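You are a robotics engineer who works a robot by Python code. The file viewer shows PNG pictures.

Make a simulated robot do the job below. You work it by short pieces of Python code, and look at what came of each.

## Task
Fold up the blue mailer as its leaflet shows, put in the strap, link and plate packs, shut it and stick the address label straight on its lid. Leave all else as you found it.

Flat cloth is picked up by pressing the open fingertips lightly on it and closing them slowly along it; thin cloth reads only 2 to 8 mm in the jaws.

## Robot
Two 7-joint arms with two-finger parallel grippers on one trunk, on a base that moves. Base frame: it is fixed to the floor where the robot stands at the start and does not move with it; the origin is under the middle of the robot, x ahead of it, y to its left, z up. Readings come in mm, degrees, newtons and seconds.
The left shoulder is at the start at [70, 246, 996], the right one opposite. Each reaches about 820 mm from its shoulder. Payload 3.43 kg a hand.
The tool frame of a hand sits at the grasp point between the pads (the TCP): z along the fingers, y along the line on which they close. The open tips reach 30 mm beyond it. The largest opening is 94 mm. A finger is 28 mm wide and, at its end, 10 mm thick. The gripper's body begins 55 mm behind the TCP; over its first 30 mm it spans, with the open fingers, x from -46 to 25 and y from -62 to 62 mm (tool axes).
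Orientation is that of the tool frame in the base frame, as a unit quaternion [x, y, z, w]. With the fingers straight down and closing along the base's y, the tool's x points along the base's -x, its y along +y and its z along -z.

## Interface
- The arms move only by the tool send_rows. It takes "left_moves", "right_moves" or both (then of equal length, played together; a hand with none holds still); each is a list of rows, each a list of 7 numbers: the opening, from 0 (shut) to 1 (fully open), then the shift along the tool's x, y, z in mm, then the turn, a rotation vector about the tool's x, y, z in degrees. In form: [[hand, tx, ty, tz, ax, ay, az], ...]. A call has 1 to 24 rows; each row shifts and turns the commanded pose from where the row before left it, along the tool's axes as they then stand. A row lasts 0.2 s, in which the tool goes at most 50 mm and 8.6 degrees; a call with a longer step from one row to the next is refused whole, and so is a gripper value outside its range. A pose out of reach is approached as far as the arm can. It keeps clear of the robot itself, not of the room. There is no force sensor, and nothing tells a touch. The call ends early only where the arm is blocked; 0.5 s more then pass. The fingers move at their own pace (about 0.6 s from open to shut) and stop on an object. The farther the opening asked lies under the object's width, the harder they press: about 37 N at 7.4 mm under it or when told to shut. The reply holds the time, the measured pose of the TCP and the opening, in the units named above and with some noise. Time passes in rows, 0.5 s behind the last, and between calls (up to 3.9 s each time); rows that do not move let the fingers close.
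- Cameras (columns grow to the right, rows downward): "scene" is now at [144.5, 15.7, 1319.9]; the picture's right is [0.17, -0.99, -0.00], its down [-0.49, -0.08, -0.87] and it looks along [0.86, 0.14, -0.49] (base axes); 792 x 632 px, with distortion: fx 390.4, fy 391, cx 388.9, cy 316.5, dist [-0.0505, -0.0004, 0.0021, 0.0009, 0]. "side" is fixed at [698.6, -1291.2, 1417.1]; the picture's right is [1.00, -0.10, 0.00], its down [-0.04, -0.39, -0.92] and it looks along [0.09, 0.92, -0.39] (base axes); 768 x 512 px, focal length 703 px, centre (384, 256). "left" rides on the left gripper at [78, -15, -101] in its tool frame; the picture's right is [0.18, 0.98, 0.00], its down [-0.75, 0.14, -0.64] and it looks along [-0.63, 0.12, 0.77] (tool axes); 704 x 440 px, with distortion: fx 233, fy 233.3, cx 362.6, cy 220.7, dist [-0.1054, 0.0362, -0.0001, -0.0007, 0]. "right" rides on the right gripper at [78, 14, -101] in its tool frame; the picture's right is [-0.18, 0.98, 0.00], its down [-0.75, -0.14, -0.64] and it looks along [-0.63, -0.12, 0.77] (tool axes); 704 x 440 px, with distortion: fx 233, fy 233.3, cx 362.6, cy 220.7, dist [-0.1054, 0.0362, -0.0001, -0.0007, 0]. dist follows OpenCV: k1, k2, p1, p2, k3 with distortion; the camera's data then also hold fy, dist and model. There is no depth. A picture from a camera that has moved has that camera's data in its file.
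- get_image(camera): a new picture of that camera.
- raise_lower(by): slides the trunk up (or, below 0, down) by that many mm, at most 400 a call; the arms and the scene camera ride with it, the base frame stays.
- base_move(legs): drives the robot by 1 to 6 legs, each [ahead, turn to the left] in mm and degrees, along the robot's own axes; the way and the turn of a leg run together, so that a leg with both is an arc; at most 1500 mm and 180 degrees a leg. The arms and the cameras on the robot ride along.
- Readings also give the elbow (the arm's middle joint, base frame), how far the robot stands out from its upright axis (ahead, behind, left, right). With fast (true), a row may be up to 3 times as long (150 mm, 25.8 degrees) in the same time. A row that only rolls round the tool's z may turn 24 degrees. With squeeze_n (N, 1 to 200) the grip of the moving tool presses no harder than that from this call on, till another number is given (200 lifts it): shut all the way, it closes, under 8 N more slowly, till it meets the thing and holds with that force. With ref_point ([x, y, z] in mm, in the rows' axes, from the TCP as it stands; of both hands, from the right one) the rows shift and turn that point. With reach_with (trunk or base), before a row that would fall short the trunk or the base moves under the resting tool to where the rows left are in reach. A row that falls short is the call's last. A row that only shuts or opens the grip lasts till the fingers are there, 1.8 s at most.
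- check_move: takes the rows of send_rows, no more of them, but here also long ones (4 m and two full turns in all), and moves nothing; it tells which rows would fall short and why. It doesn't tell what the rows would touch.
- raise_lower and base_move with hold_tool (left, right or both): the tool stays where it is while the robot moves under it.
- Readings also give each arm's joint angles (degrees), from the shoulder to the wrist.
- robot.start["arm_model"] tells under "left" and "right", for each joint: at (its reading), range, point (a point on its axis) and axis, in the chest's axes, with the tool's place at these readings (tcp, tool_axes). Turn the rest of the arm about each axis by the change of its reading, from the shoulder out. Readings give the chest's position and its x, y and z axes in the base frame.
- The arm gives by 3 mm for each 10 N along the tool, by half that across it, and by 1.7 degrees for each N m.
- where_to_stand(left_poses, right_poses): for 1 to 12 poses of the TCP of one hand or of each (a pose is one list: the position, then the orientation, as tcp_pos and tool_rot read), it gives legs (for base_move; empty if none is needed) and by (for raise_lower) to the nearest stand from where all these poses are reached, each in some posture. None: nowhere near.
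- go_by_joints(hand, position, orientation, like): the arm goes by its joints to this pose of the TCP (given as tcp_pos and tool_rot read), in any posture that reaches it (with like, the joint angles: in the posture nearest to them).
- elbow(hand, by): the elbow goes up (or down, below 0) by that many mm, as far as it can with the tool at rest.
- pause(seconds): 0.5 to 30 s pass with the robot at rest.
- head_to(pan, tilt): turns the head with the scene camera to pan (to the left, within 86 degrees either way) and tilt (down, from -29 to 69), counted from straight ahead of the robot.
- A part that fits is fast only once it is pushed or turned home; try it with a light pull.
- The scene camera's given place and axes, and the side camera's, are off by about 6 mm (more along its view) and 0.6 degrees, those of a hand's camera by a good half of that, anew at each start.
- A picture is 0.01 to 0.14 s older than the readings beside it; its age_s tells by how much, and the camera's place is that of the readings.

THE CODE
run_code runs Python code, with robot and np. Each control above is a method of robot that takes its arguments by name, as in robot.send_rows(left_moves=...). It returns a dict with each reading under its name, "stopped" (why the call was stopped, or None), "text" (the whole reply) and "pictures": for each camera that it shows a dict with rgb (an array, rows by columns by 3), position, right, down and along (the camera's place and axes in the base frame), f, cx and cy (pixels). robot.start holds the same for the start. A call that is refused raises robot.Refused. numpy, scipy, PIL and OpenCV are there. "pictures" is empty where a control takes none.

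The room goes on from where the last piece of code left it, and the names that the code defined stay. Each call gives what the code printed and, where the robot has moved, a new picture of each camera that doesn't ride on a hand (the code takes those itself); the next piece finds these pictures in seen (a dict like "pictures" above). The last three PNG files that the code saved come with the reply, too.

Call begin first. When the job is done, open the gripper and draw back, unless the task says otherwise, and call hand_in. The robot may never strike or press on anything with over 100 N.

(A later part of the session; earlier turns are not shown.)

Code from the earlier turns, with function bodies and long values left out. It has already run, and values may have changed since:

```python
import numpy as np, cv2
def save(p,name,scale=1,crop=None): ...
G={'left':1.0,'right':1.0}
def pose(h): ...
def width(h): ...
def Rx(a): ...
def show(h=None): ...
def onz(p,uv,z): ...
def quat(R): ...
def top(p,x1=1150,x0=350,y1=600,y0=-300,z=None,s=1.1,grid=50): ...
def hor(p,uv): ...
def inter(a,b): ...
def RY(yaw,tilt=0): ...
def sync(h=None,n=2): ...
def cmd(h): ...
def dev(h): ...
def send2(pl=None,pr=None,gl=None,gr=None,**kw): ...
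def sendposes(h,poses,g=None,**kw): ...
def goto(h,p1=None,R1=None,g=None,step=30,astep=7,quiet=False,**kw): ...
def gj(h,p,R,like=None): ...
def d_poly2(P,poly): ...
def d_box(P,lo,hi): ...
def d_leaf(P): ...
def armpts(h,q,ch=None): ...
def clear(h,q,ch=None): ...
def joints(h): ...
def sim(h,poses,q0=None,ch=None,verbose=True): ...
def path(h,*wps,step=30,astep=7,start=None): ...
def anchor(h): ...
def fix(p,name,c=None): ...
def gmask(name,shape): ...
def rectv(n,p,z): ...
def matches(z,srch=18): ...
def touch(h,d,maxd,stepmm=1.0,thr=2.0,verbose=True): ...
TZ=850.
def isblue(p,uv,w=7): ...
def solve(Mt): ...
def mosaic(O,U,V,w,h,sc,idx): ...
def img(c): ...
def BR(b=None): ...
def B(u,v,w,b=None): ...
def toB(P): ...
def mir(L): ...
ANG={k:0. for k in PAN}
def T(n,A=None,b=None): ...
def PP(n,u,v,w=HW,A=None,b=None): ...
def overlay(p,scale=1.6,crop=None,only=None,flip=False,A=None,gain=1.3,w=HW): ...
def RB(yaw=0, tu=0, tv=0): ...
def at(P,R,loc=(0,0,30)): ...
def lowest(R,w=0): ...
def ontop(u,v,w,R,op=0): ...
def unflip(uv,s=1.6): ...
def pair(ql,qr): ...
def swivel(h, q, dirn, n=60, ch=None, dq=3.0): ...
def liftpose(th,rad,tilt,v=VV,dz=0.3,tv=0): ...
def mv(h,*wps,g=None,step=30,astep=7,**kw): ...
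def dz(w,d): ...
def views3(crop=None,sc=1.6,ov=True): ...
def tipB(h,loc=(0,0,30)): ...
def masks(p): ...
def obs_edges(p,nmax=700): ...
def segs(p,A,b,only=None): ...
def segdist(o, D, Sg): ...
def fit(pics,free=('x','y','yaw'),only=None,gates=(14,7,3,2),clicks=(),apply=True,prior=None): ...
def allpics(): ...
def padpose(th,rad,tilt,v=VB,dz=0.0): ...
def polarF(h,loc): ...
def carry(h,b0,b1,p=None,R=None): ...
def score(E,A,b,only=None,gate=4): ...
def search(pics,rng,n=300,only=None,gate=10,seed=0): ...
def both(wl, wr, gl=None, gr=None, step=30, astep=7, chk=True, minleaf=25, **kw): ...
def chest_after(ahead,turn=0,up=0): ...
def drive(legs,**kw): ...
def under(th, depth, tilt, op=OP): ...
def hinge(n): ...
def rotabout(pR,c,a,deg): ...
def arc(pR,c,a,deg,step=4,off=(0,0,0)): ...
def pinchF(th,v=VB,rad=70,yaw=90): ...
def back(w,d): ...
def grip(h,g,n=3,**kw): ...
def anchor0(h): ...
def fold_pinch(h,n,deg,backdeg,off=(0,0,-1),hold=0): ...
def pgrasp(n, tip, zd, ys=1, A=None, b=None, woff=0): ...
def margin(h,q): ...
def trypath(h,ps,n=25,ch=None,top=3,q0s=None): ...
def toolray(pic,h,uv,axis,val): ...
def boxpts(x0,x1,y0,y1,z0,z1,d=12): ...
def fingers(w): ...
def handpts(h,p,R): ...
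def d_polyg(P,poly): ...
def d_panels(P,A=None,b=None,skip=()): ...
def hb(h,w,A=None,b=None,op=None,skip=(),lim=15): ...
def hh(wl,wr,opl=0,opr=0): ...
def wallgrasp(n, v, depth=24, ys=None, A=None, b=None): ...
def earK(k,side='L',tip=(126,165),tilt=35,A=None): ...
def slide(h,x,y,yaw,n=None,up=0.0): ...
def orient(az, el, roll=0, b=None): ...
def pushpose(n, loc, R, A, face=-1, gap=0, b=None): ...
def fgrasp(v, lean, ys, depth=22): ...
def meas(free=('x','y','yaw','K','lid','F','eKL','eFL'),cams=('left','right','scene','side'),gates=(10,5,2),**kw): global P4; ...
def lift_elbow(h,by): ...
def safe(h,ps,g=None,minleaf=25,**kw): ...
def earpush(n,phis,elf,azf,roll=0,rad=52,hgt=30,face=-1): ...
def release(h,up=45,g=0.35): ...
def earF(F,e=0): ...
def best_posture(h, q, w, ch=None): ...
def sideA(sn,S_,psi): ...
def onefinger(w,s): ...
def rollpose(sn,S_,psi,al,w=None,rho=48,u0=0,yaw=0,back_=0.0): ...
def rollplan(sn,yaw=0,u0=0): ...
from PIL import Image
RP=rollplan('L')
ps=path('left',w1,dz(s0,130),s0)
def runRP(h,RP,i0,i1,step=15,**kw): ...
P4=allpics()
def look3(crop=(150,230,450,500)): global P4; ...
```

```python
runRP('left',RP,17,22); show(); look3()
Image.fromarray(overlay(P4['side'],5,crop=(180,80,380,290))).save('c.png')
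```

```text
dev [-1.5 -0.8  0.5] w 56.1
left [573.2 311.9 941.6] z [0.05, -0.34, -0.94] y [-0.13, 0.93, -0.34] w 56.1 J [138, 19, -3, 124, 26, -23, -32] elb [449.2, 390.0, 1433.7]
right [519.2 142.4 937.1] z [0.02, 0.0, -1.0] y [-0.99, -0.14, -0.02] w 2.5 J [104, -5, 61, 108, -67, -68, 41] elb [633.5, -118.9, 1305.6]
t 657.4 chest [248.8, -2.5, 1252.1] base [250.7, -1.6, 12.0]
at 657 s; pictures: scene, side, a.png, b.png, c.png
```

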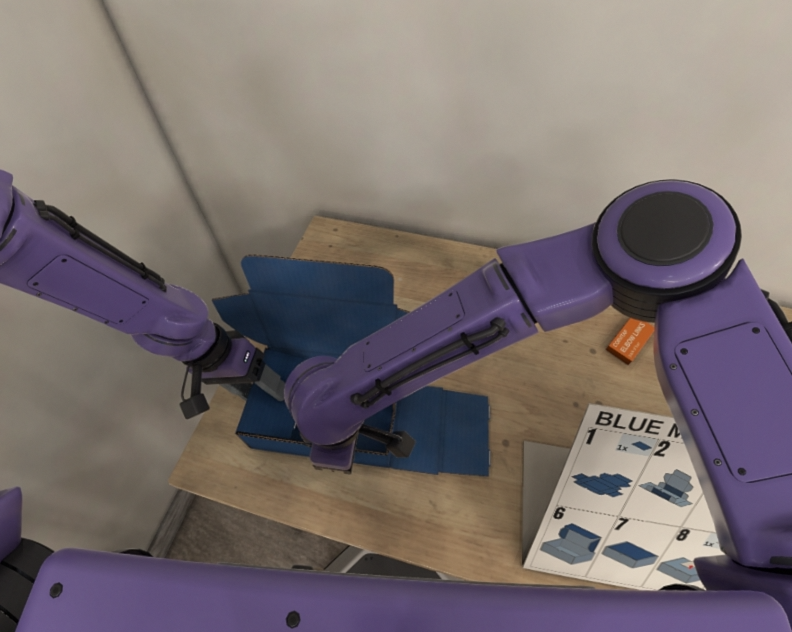

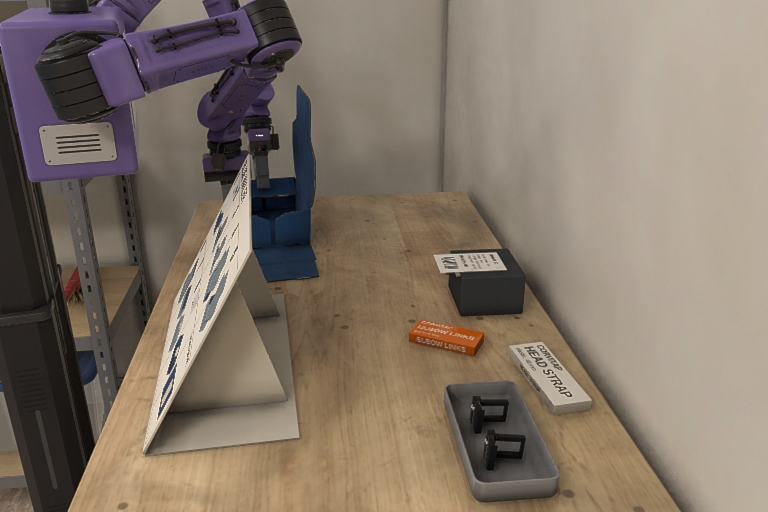

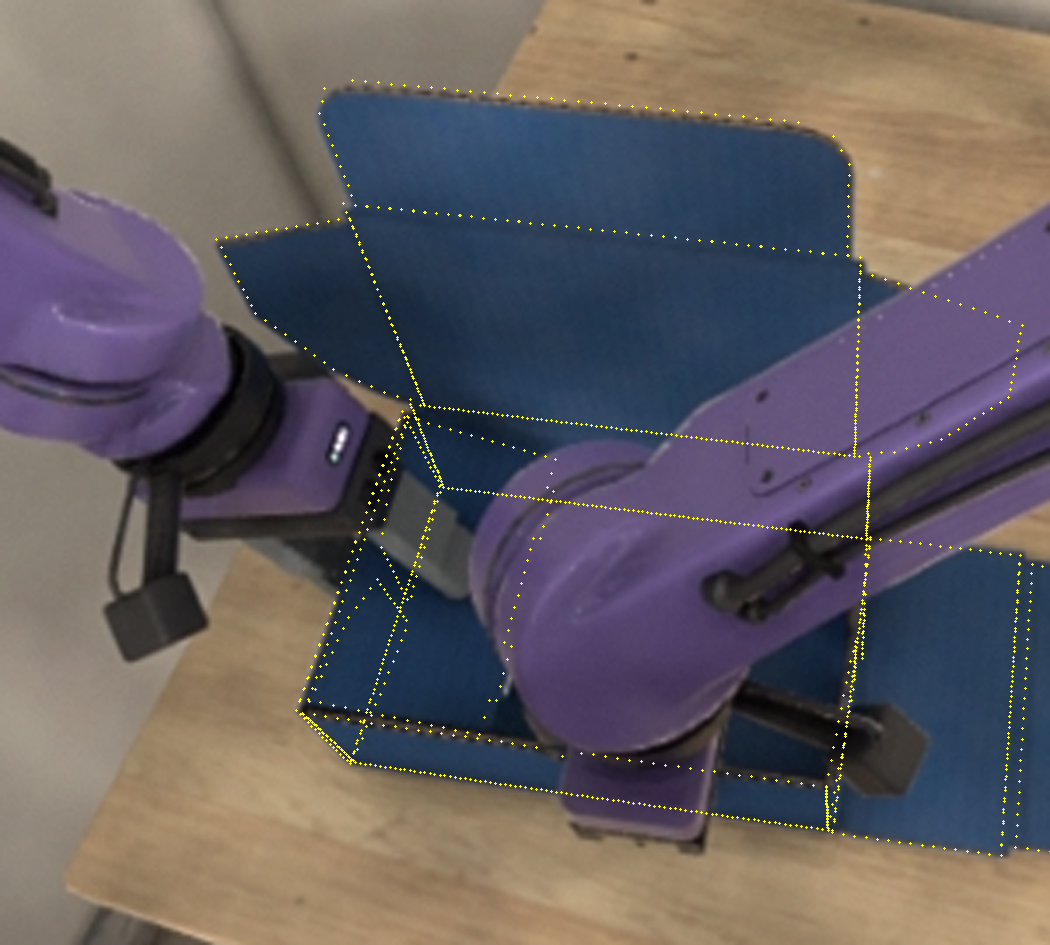

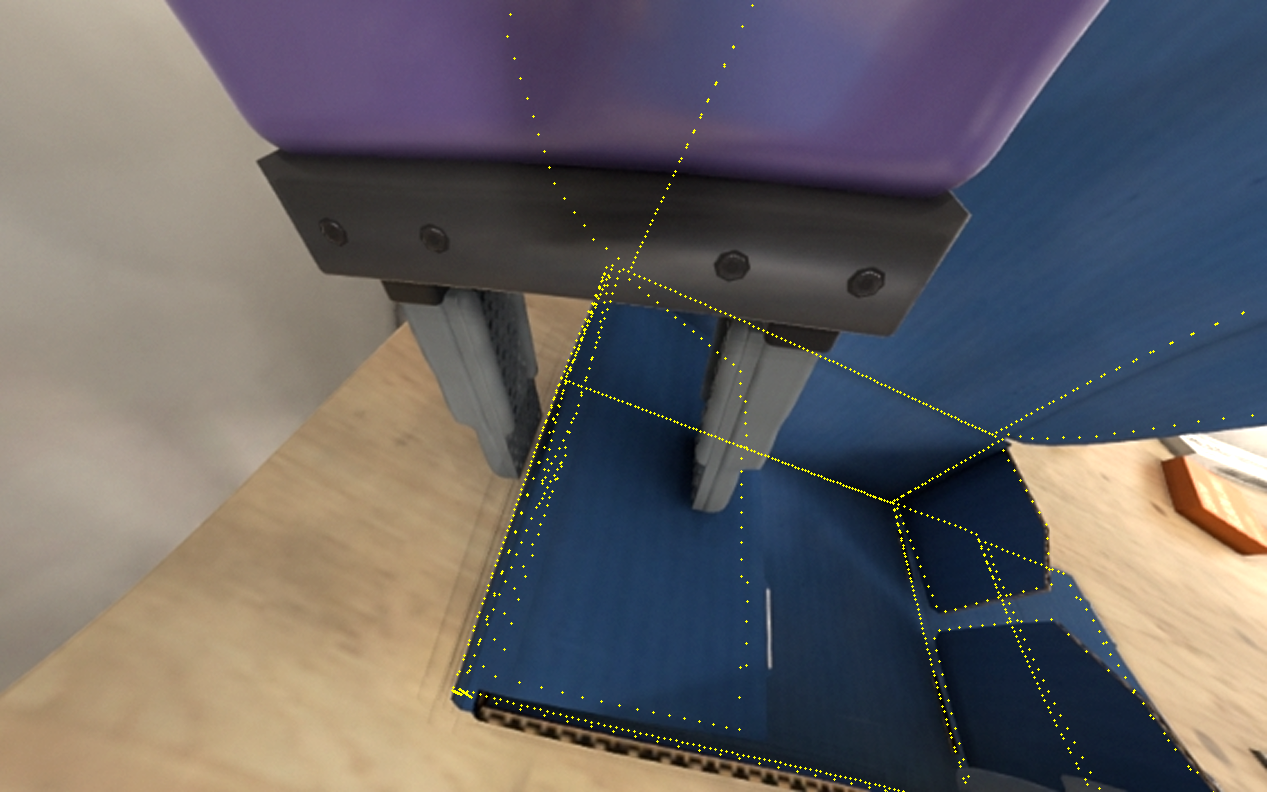

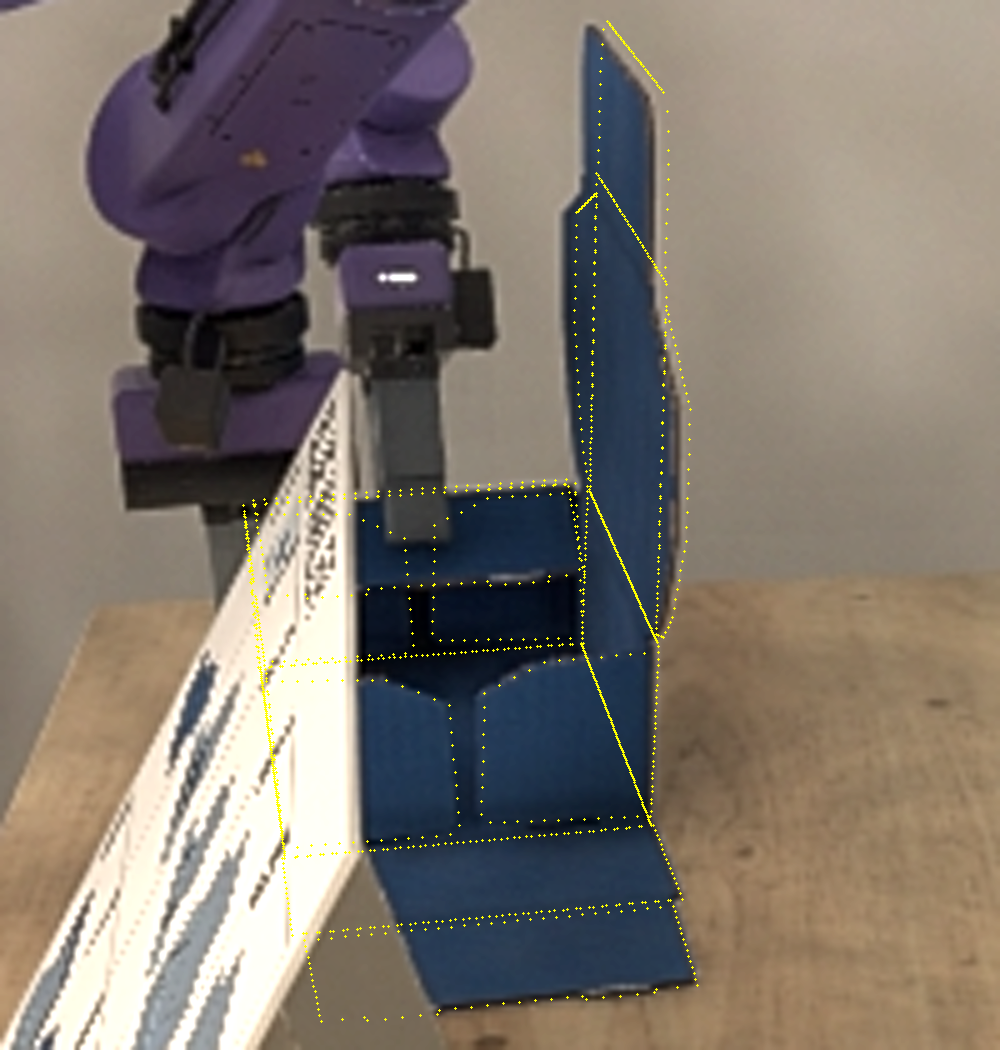

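```python
runRP('left',RP,22,28,squeeze_n=25); show(); look3()
Image.fromarray(overlay(P4['side'],5,crop=(180,80,380,290))).save('c.png')
```

```text
dev [ 0.  -0.8  1.8] w 25.8
left [574.2 315.4 920.2] z [0.0, -0.01, -1.0] y [-0.14, 0.99, -0.01] w 25.8 J [135, -5, -1, 125, 28, -13, -23] elb [491.1, 276.8, 1433.6]
right [519.2 142.1 937.1] z [0.02, 0.0, -1.0] y [-0.99, -0.14, -0.02] w 2.5 J [104, -5, 61, 108, -67, -68, 41] elb [633.5, -118.9, 1305.6]
t 659.1 chest [248.9, -2.8, 1252.0] base [250.7, -1.6, 12.0]
at 659 s; pictures: scene, side, a.png, b.png, c.png
```

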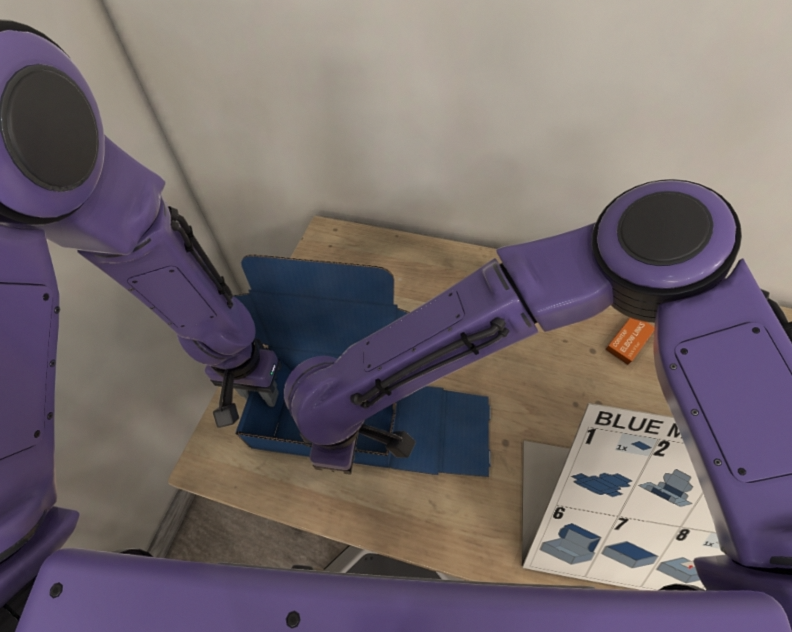

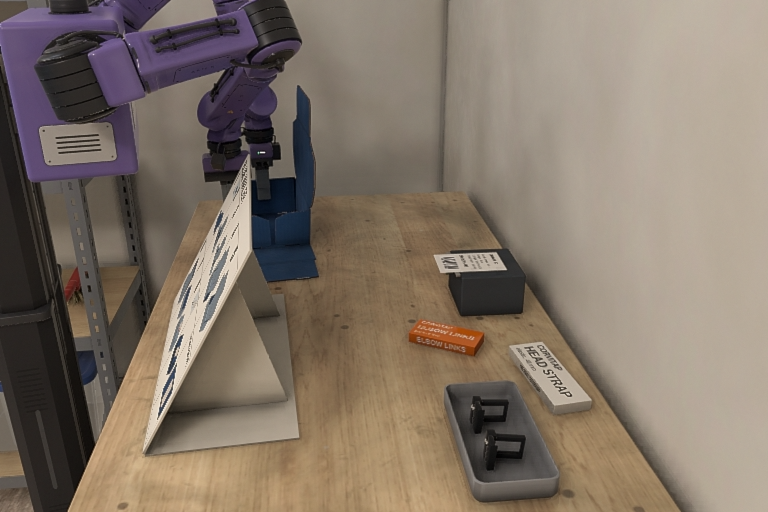

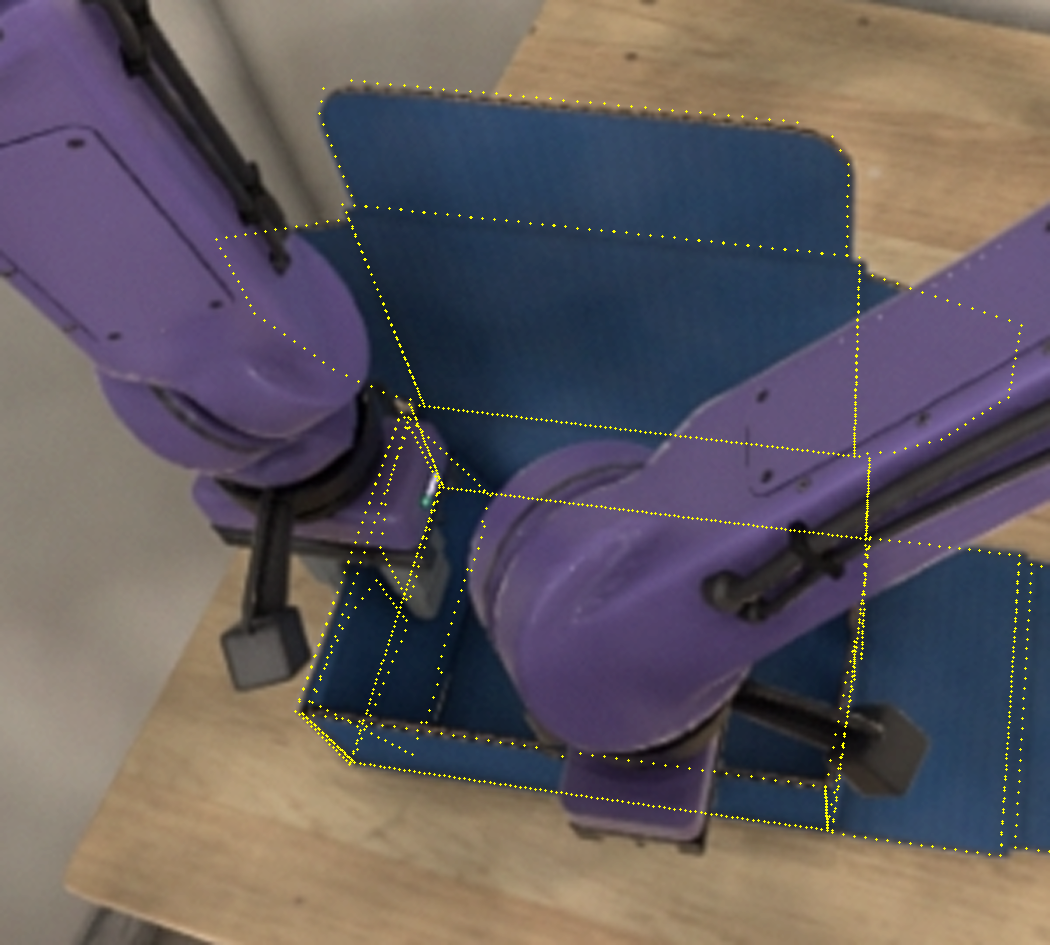

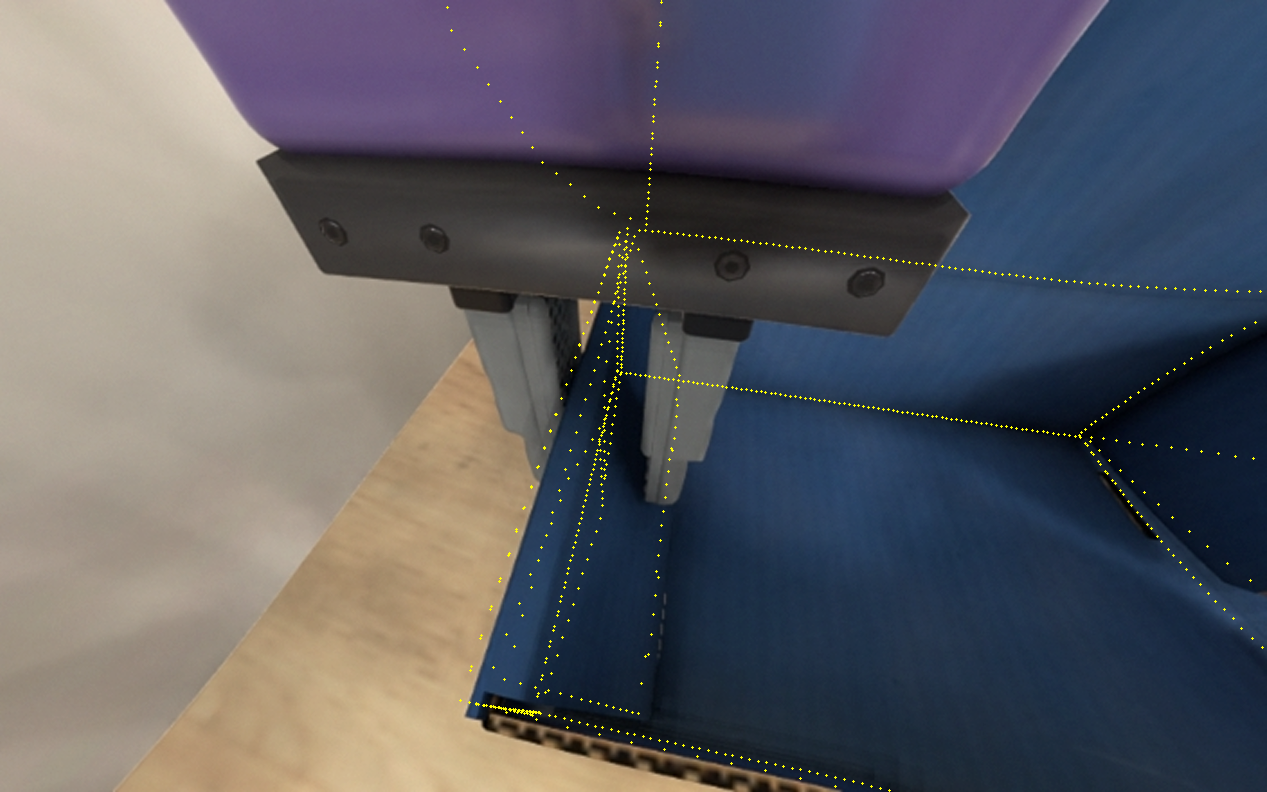

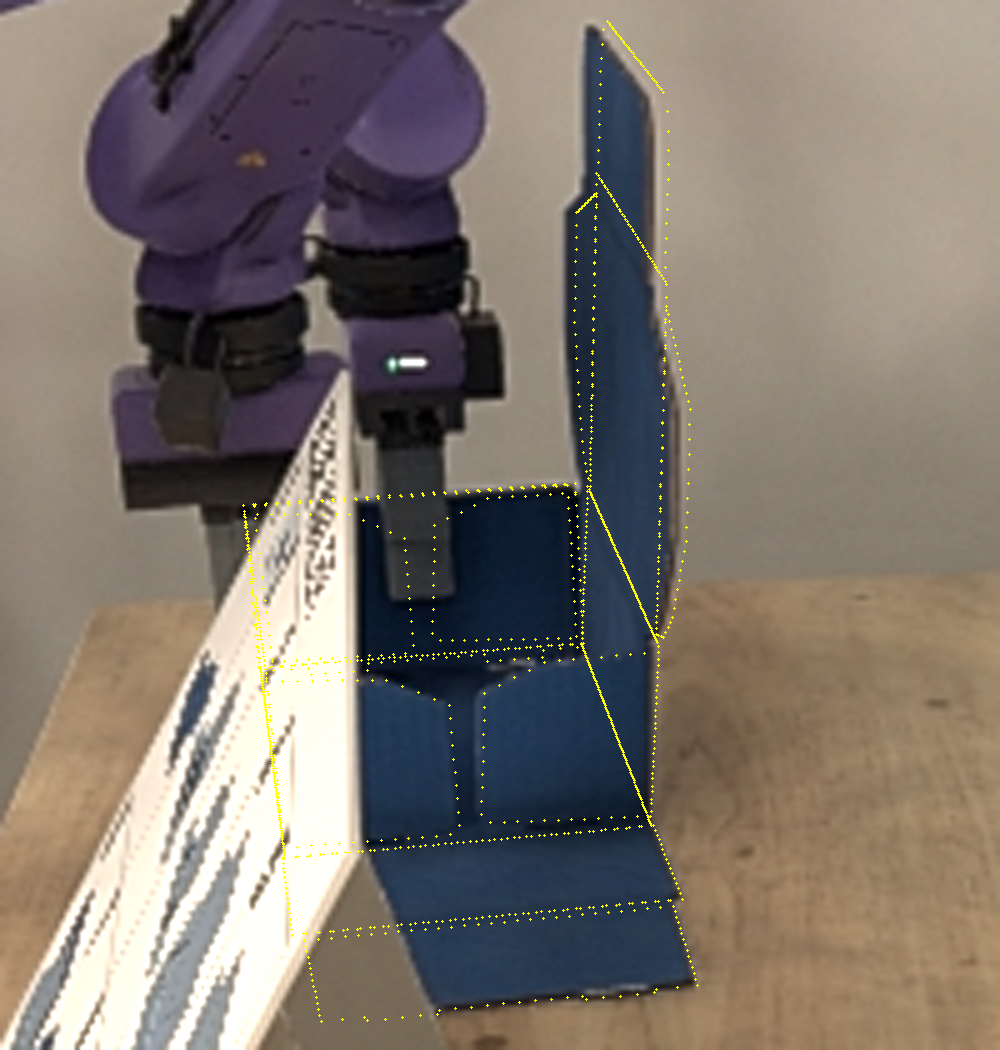

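```python
runRP('left',RP,28,30,squeeze_n=25)
w=(B(0,116.3,62),RB(0,0,0))
ps=path('left',w,step=1.2)
safe('left',ps,g=list(np.linspace(15,9,len(ps))/94),squeeze_n=25); print(width('left'),dev('left')[0])
print(grip('left',0.0,n=3,squeeze_n=25),dev('left')[0])
ANG.update(spL=90,IL=90); show(); look3()
save(P4['left'],'c',4,crop=(250,0,500,300))
```

```text
dev [ 0.1 -2.6  4.3] w 22.9
22.3 [ 0.3 -4.9  7.2]
22.2 [ 1.1 -6.   7.4]
left [574.3 317.6 919.4] z [0.01, -0.03, -1.0] y [-0.14, 0.99, -0.03] w 22.2 J [134, -2, -2, 124, 27, -13, -24] elb [488.3, 291.7, 1432.8]
right [519.  142.4 937.1] z [0.02, 0.01, -1.0] y [-0.99, -0.14, -0.02] w 2.5 J [104, -6, 61, 108, -68, -68, 41] elb [634.3, -115.1, 1305.1]
t 661.7 chest [247.7, -4.3, 1249.5] base [250.7, -1.6, 12.0]
at 662 s; pictures: scene, side, a.png, b.png, c.png
```

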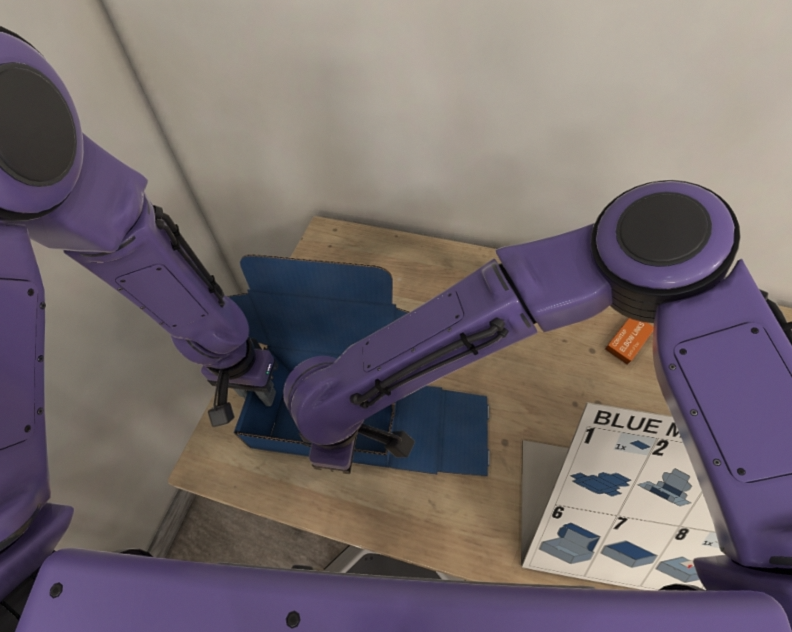

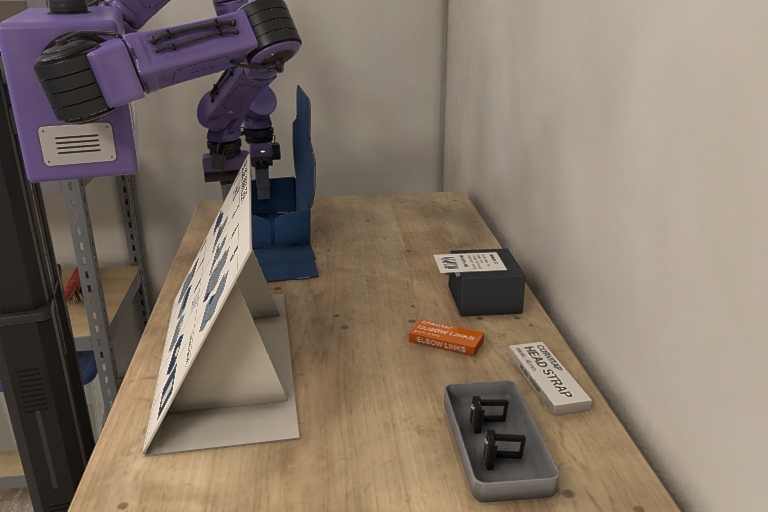

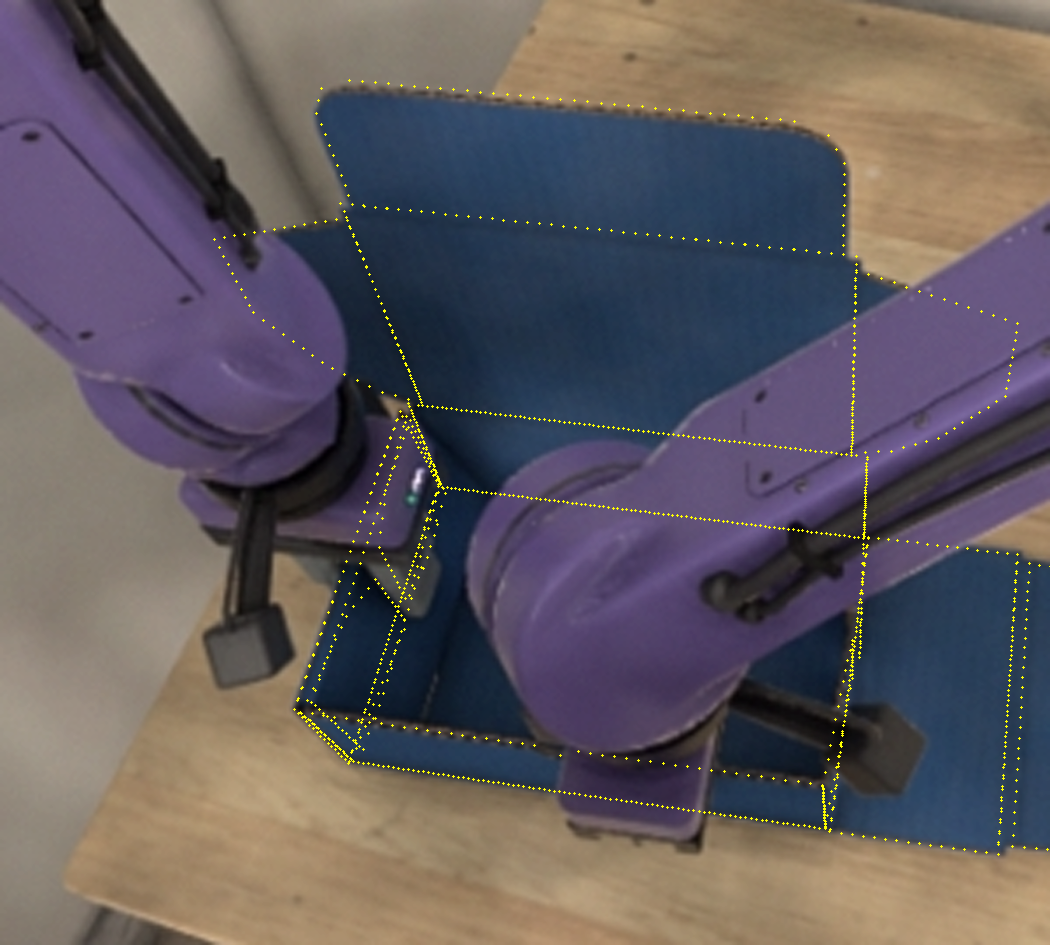

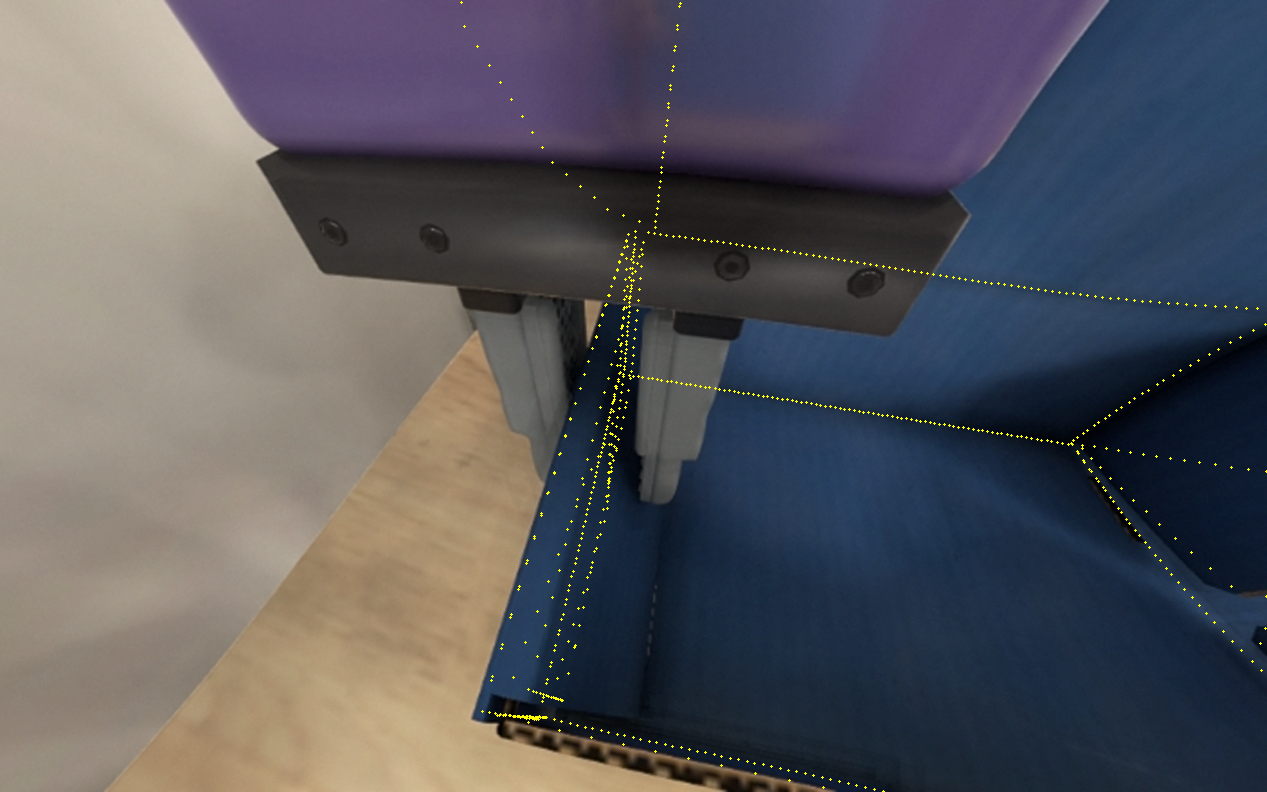

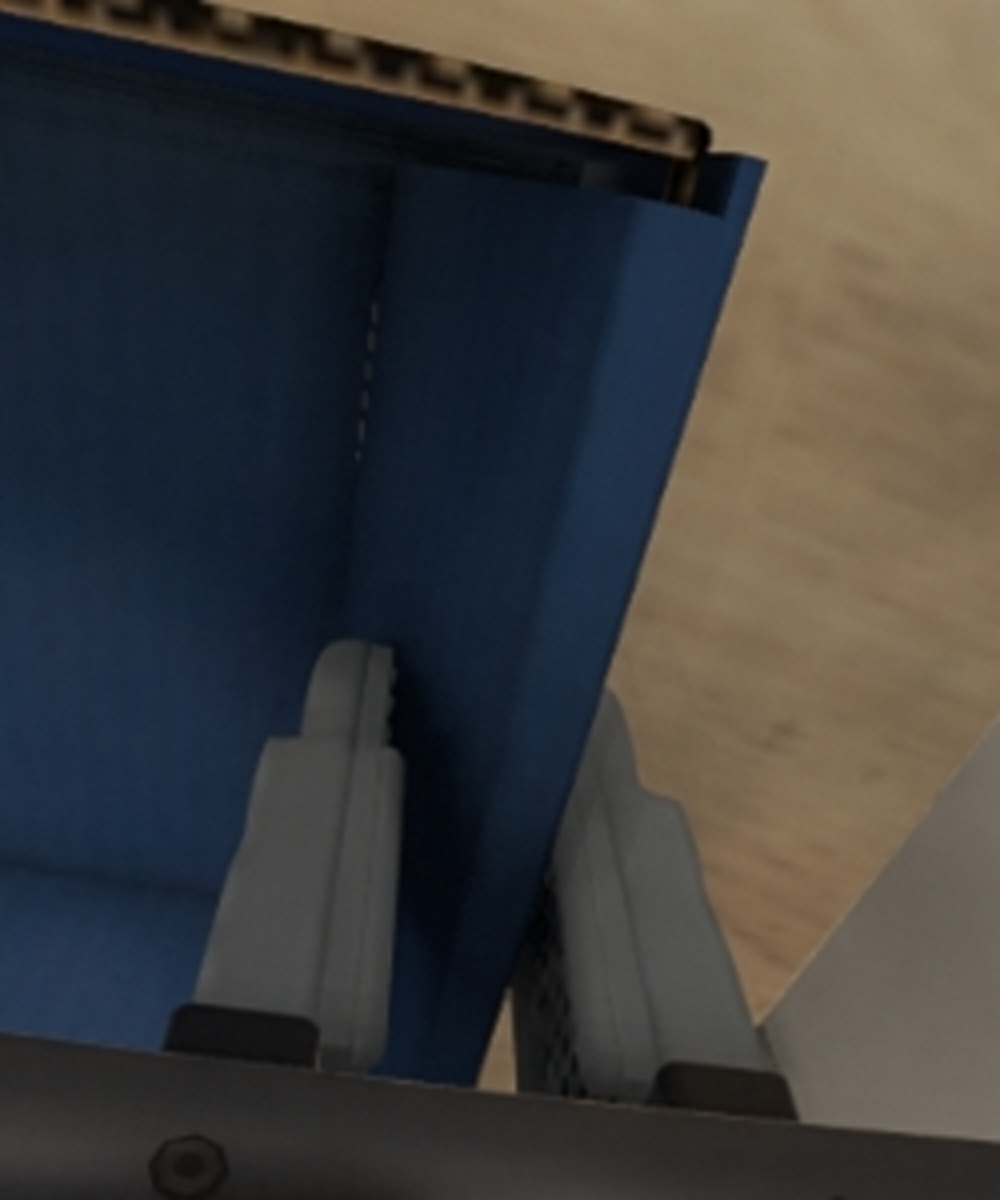

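```python
for k in range(5):
    p,R=cmd('left'); d=dev('left')[0]
    tgt=p+np.array([0,0,2.0])+ (BR()[:,1]*(-1.0))
    sendposes('left',[(tgt,R)],0.0,squeeze_n=25); print(np.round(toB(tgt),1),np.round(dev('left')[0],1),width('left'))
look3()
save(P4['left'],'c',4,crop=(250,0,500,300))
```

```text
[  0.  115.3  64. ] [ 1.  -4.9  5.4] 22.2
[  0.  114.3  66. ] [ 0.9 -3.8  3.4] 22.1
[ -0.  113.3  68. ] [ 0.5 -2.7  1.5] 22.1
[ -0.  112.3  70. ] [ 0.6 -1.8  0.2] 21.8
[ -0.  111.3  72. ] [1.5 0.2 0.3] 21.7
at 665 s; pictures: scene, side, a.png, b.png, c.png
```

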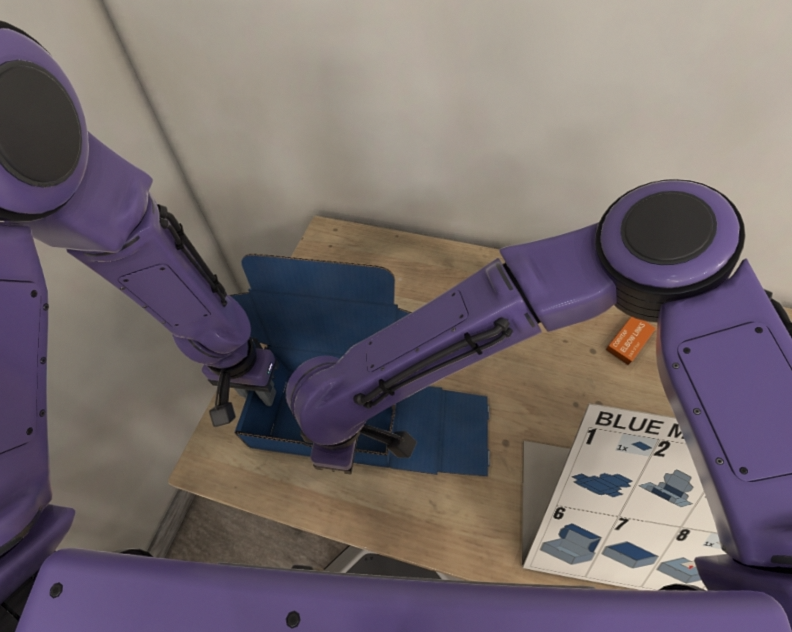

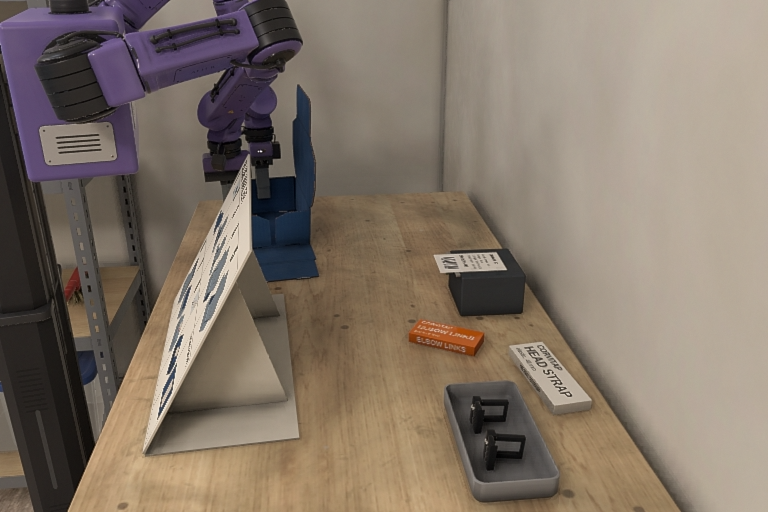

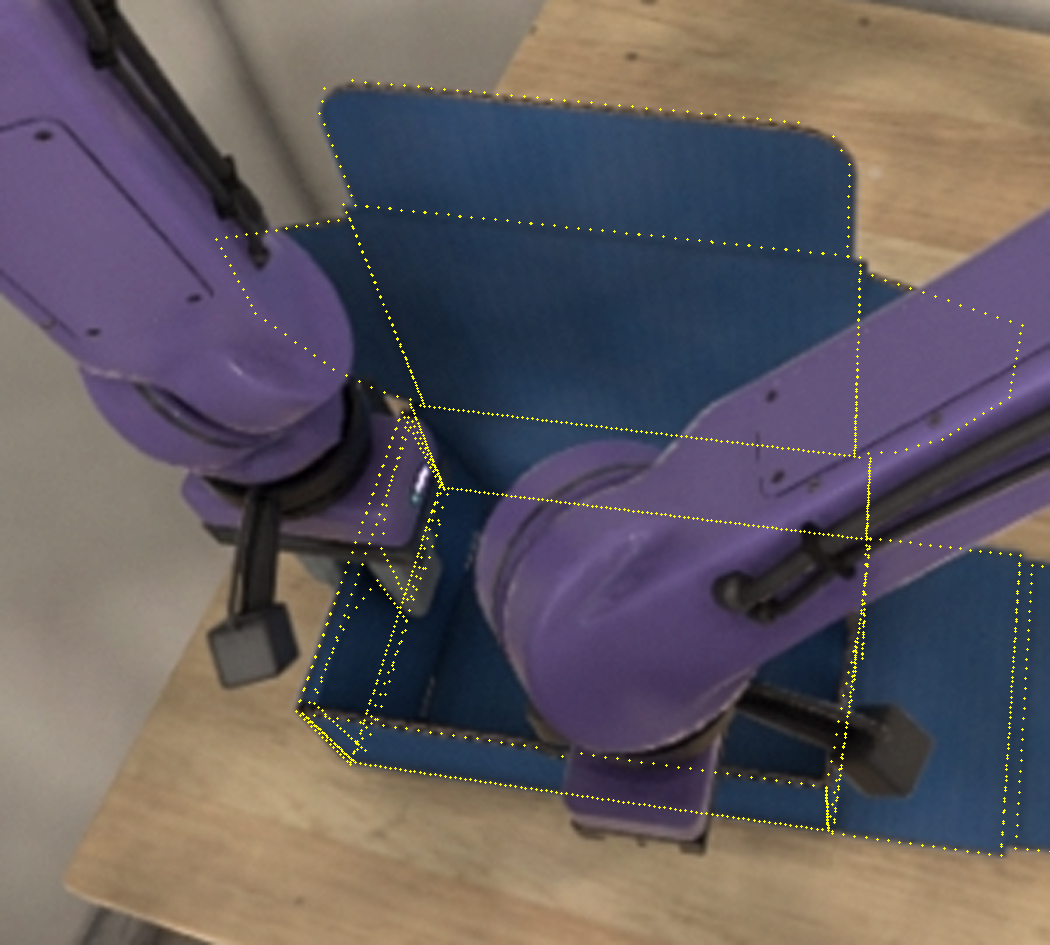

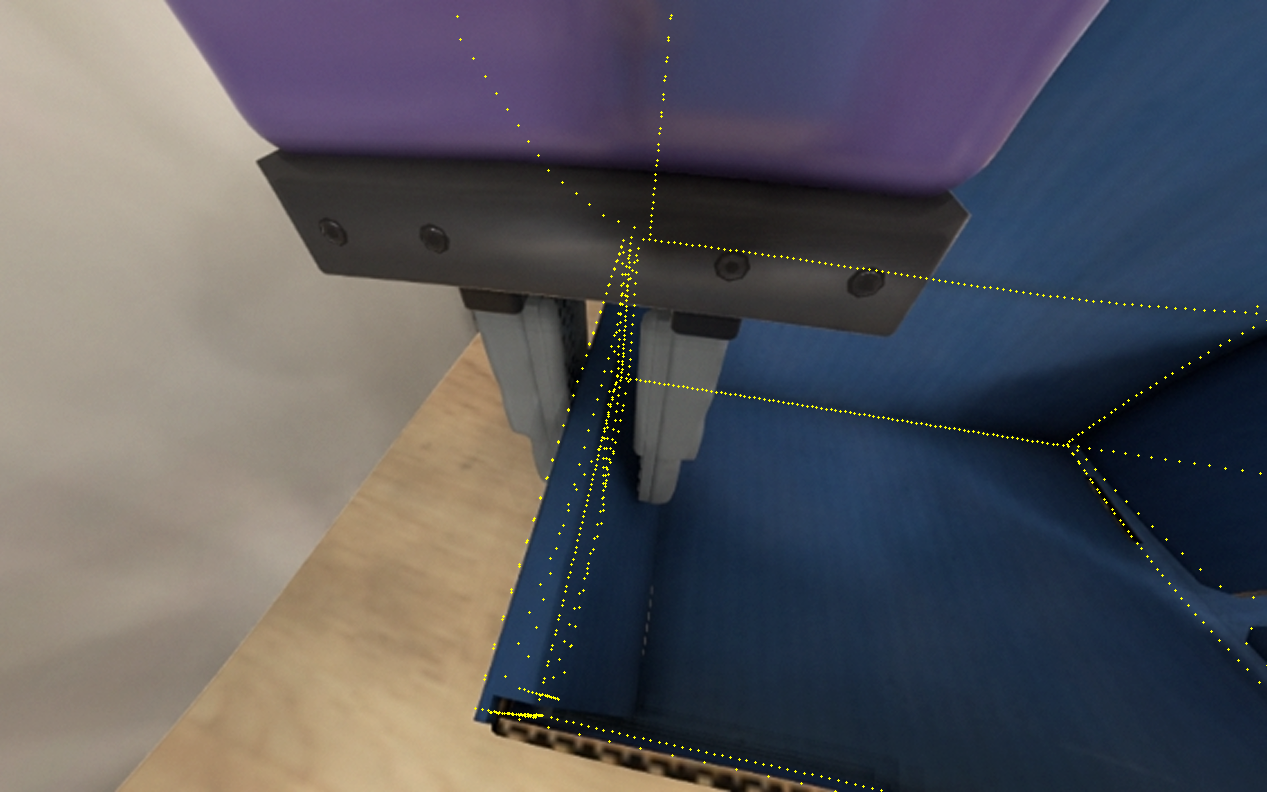

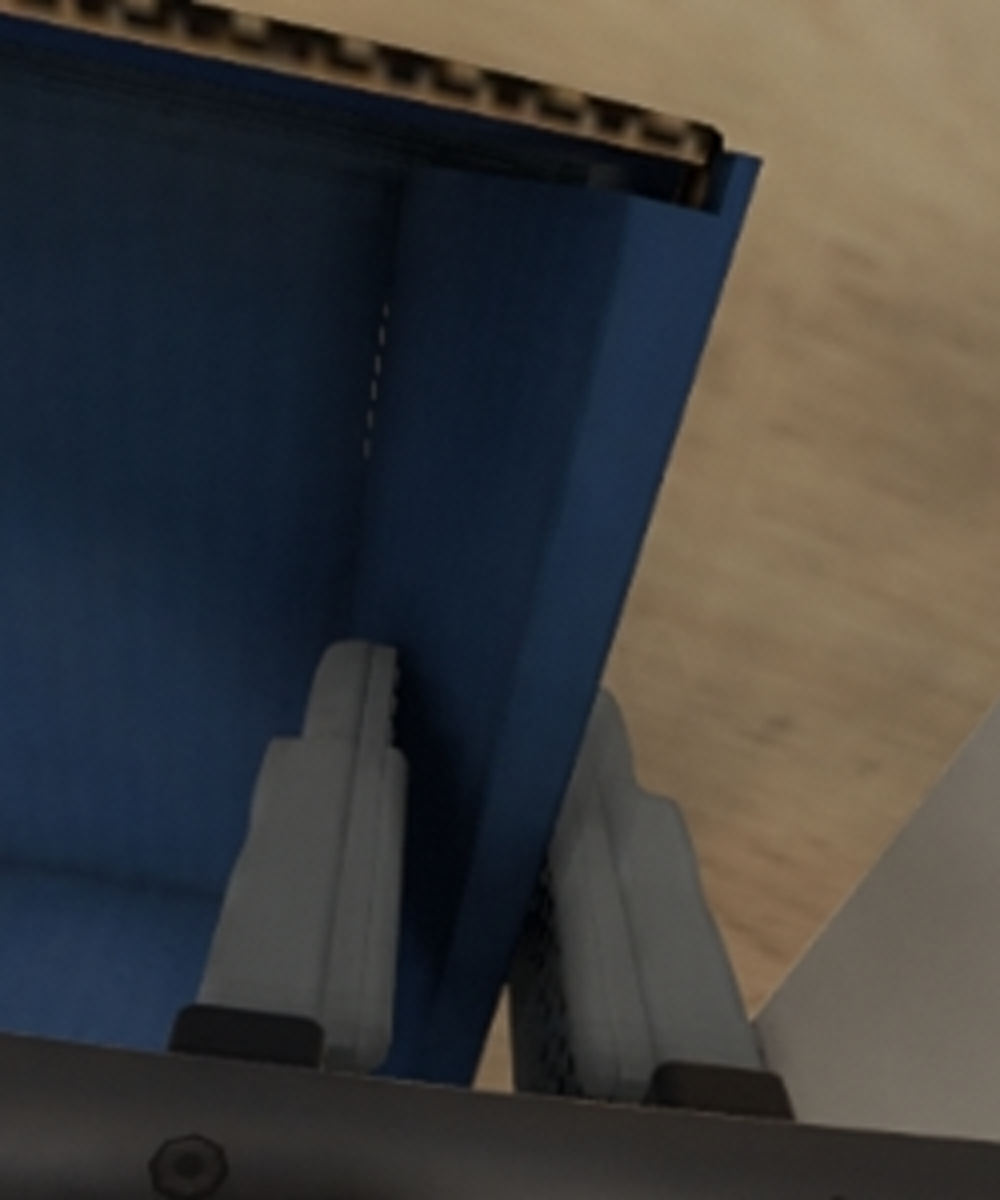

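```python
p=P4['left']
def px(x,y): return np.array([250+x/4,y/4])
for nm,uv,w in [('tab a',px(387,305),2.7),('tab b',px(366,455),2.7),('corner',px(405,172),5.5),('sp in',px(628,198),82),('sp out',px(718,212),83),('wall out corner',px(762,158),83),('wall in corner',px(735,153),83)]:
    print(nm,np.round(toB(onz(p,uv,TZ+w)),1))
print(np.round(toB(pose('left')[0]),1))
im=cv2.resize(np.clip(p['rgb'][0:200,300:460]*2.2,0,255).astype('u1'),None,fx=6,fy=6,interpolation=cv2.INTER_CUBIC); Image.fromarray(im).save('a.png')
im=cv2.resize(np.clip(P4['side']['rgb'][165:225,240:310]*3.0,0,255).astype('u1'),None,fx=14,fy=14,interpolation=cv2.INTER_CUBIC); Image.fromarray(im).save('b.png')
im=cv2.resize(np.clip(P4['scene']['rgb'][360:460,225:305]*2.5,0,255).astype('u1'),None,fx=10,fy=10,interpolation=cv2.INTER_CUBIC); Image.fromarray(im).save('c.png')
```

```text
tab a [-52.2  88.6   2.7]
tab b [-28.5  88.4   2.7]
corner [-70.4  88.8   5.5]
sp in [-74.5 110.6  82. ]
sp out [-75.  117.6  83. ]
wall out corner [-79.1 119.7  83. ]
wall in corner [-78.9 117.6  83. ]
[  1.5 111.3  72.3]
at 665 s; pictures: a.png, b.png, c.png
```

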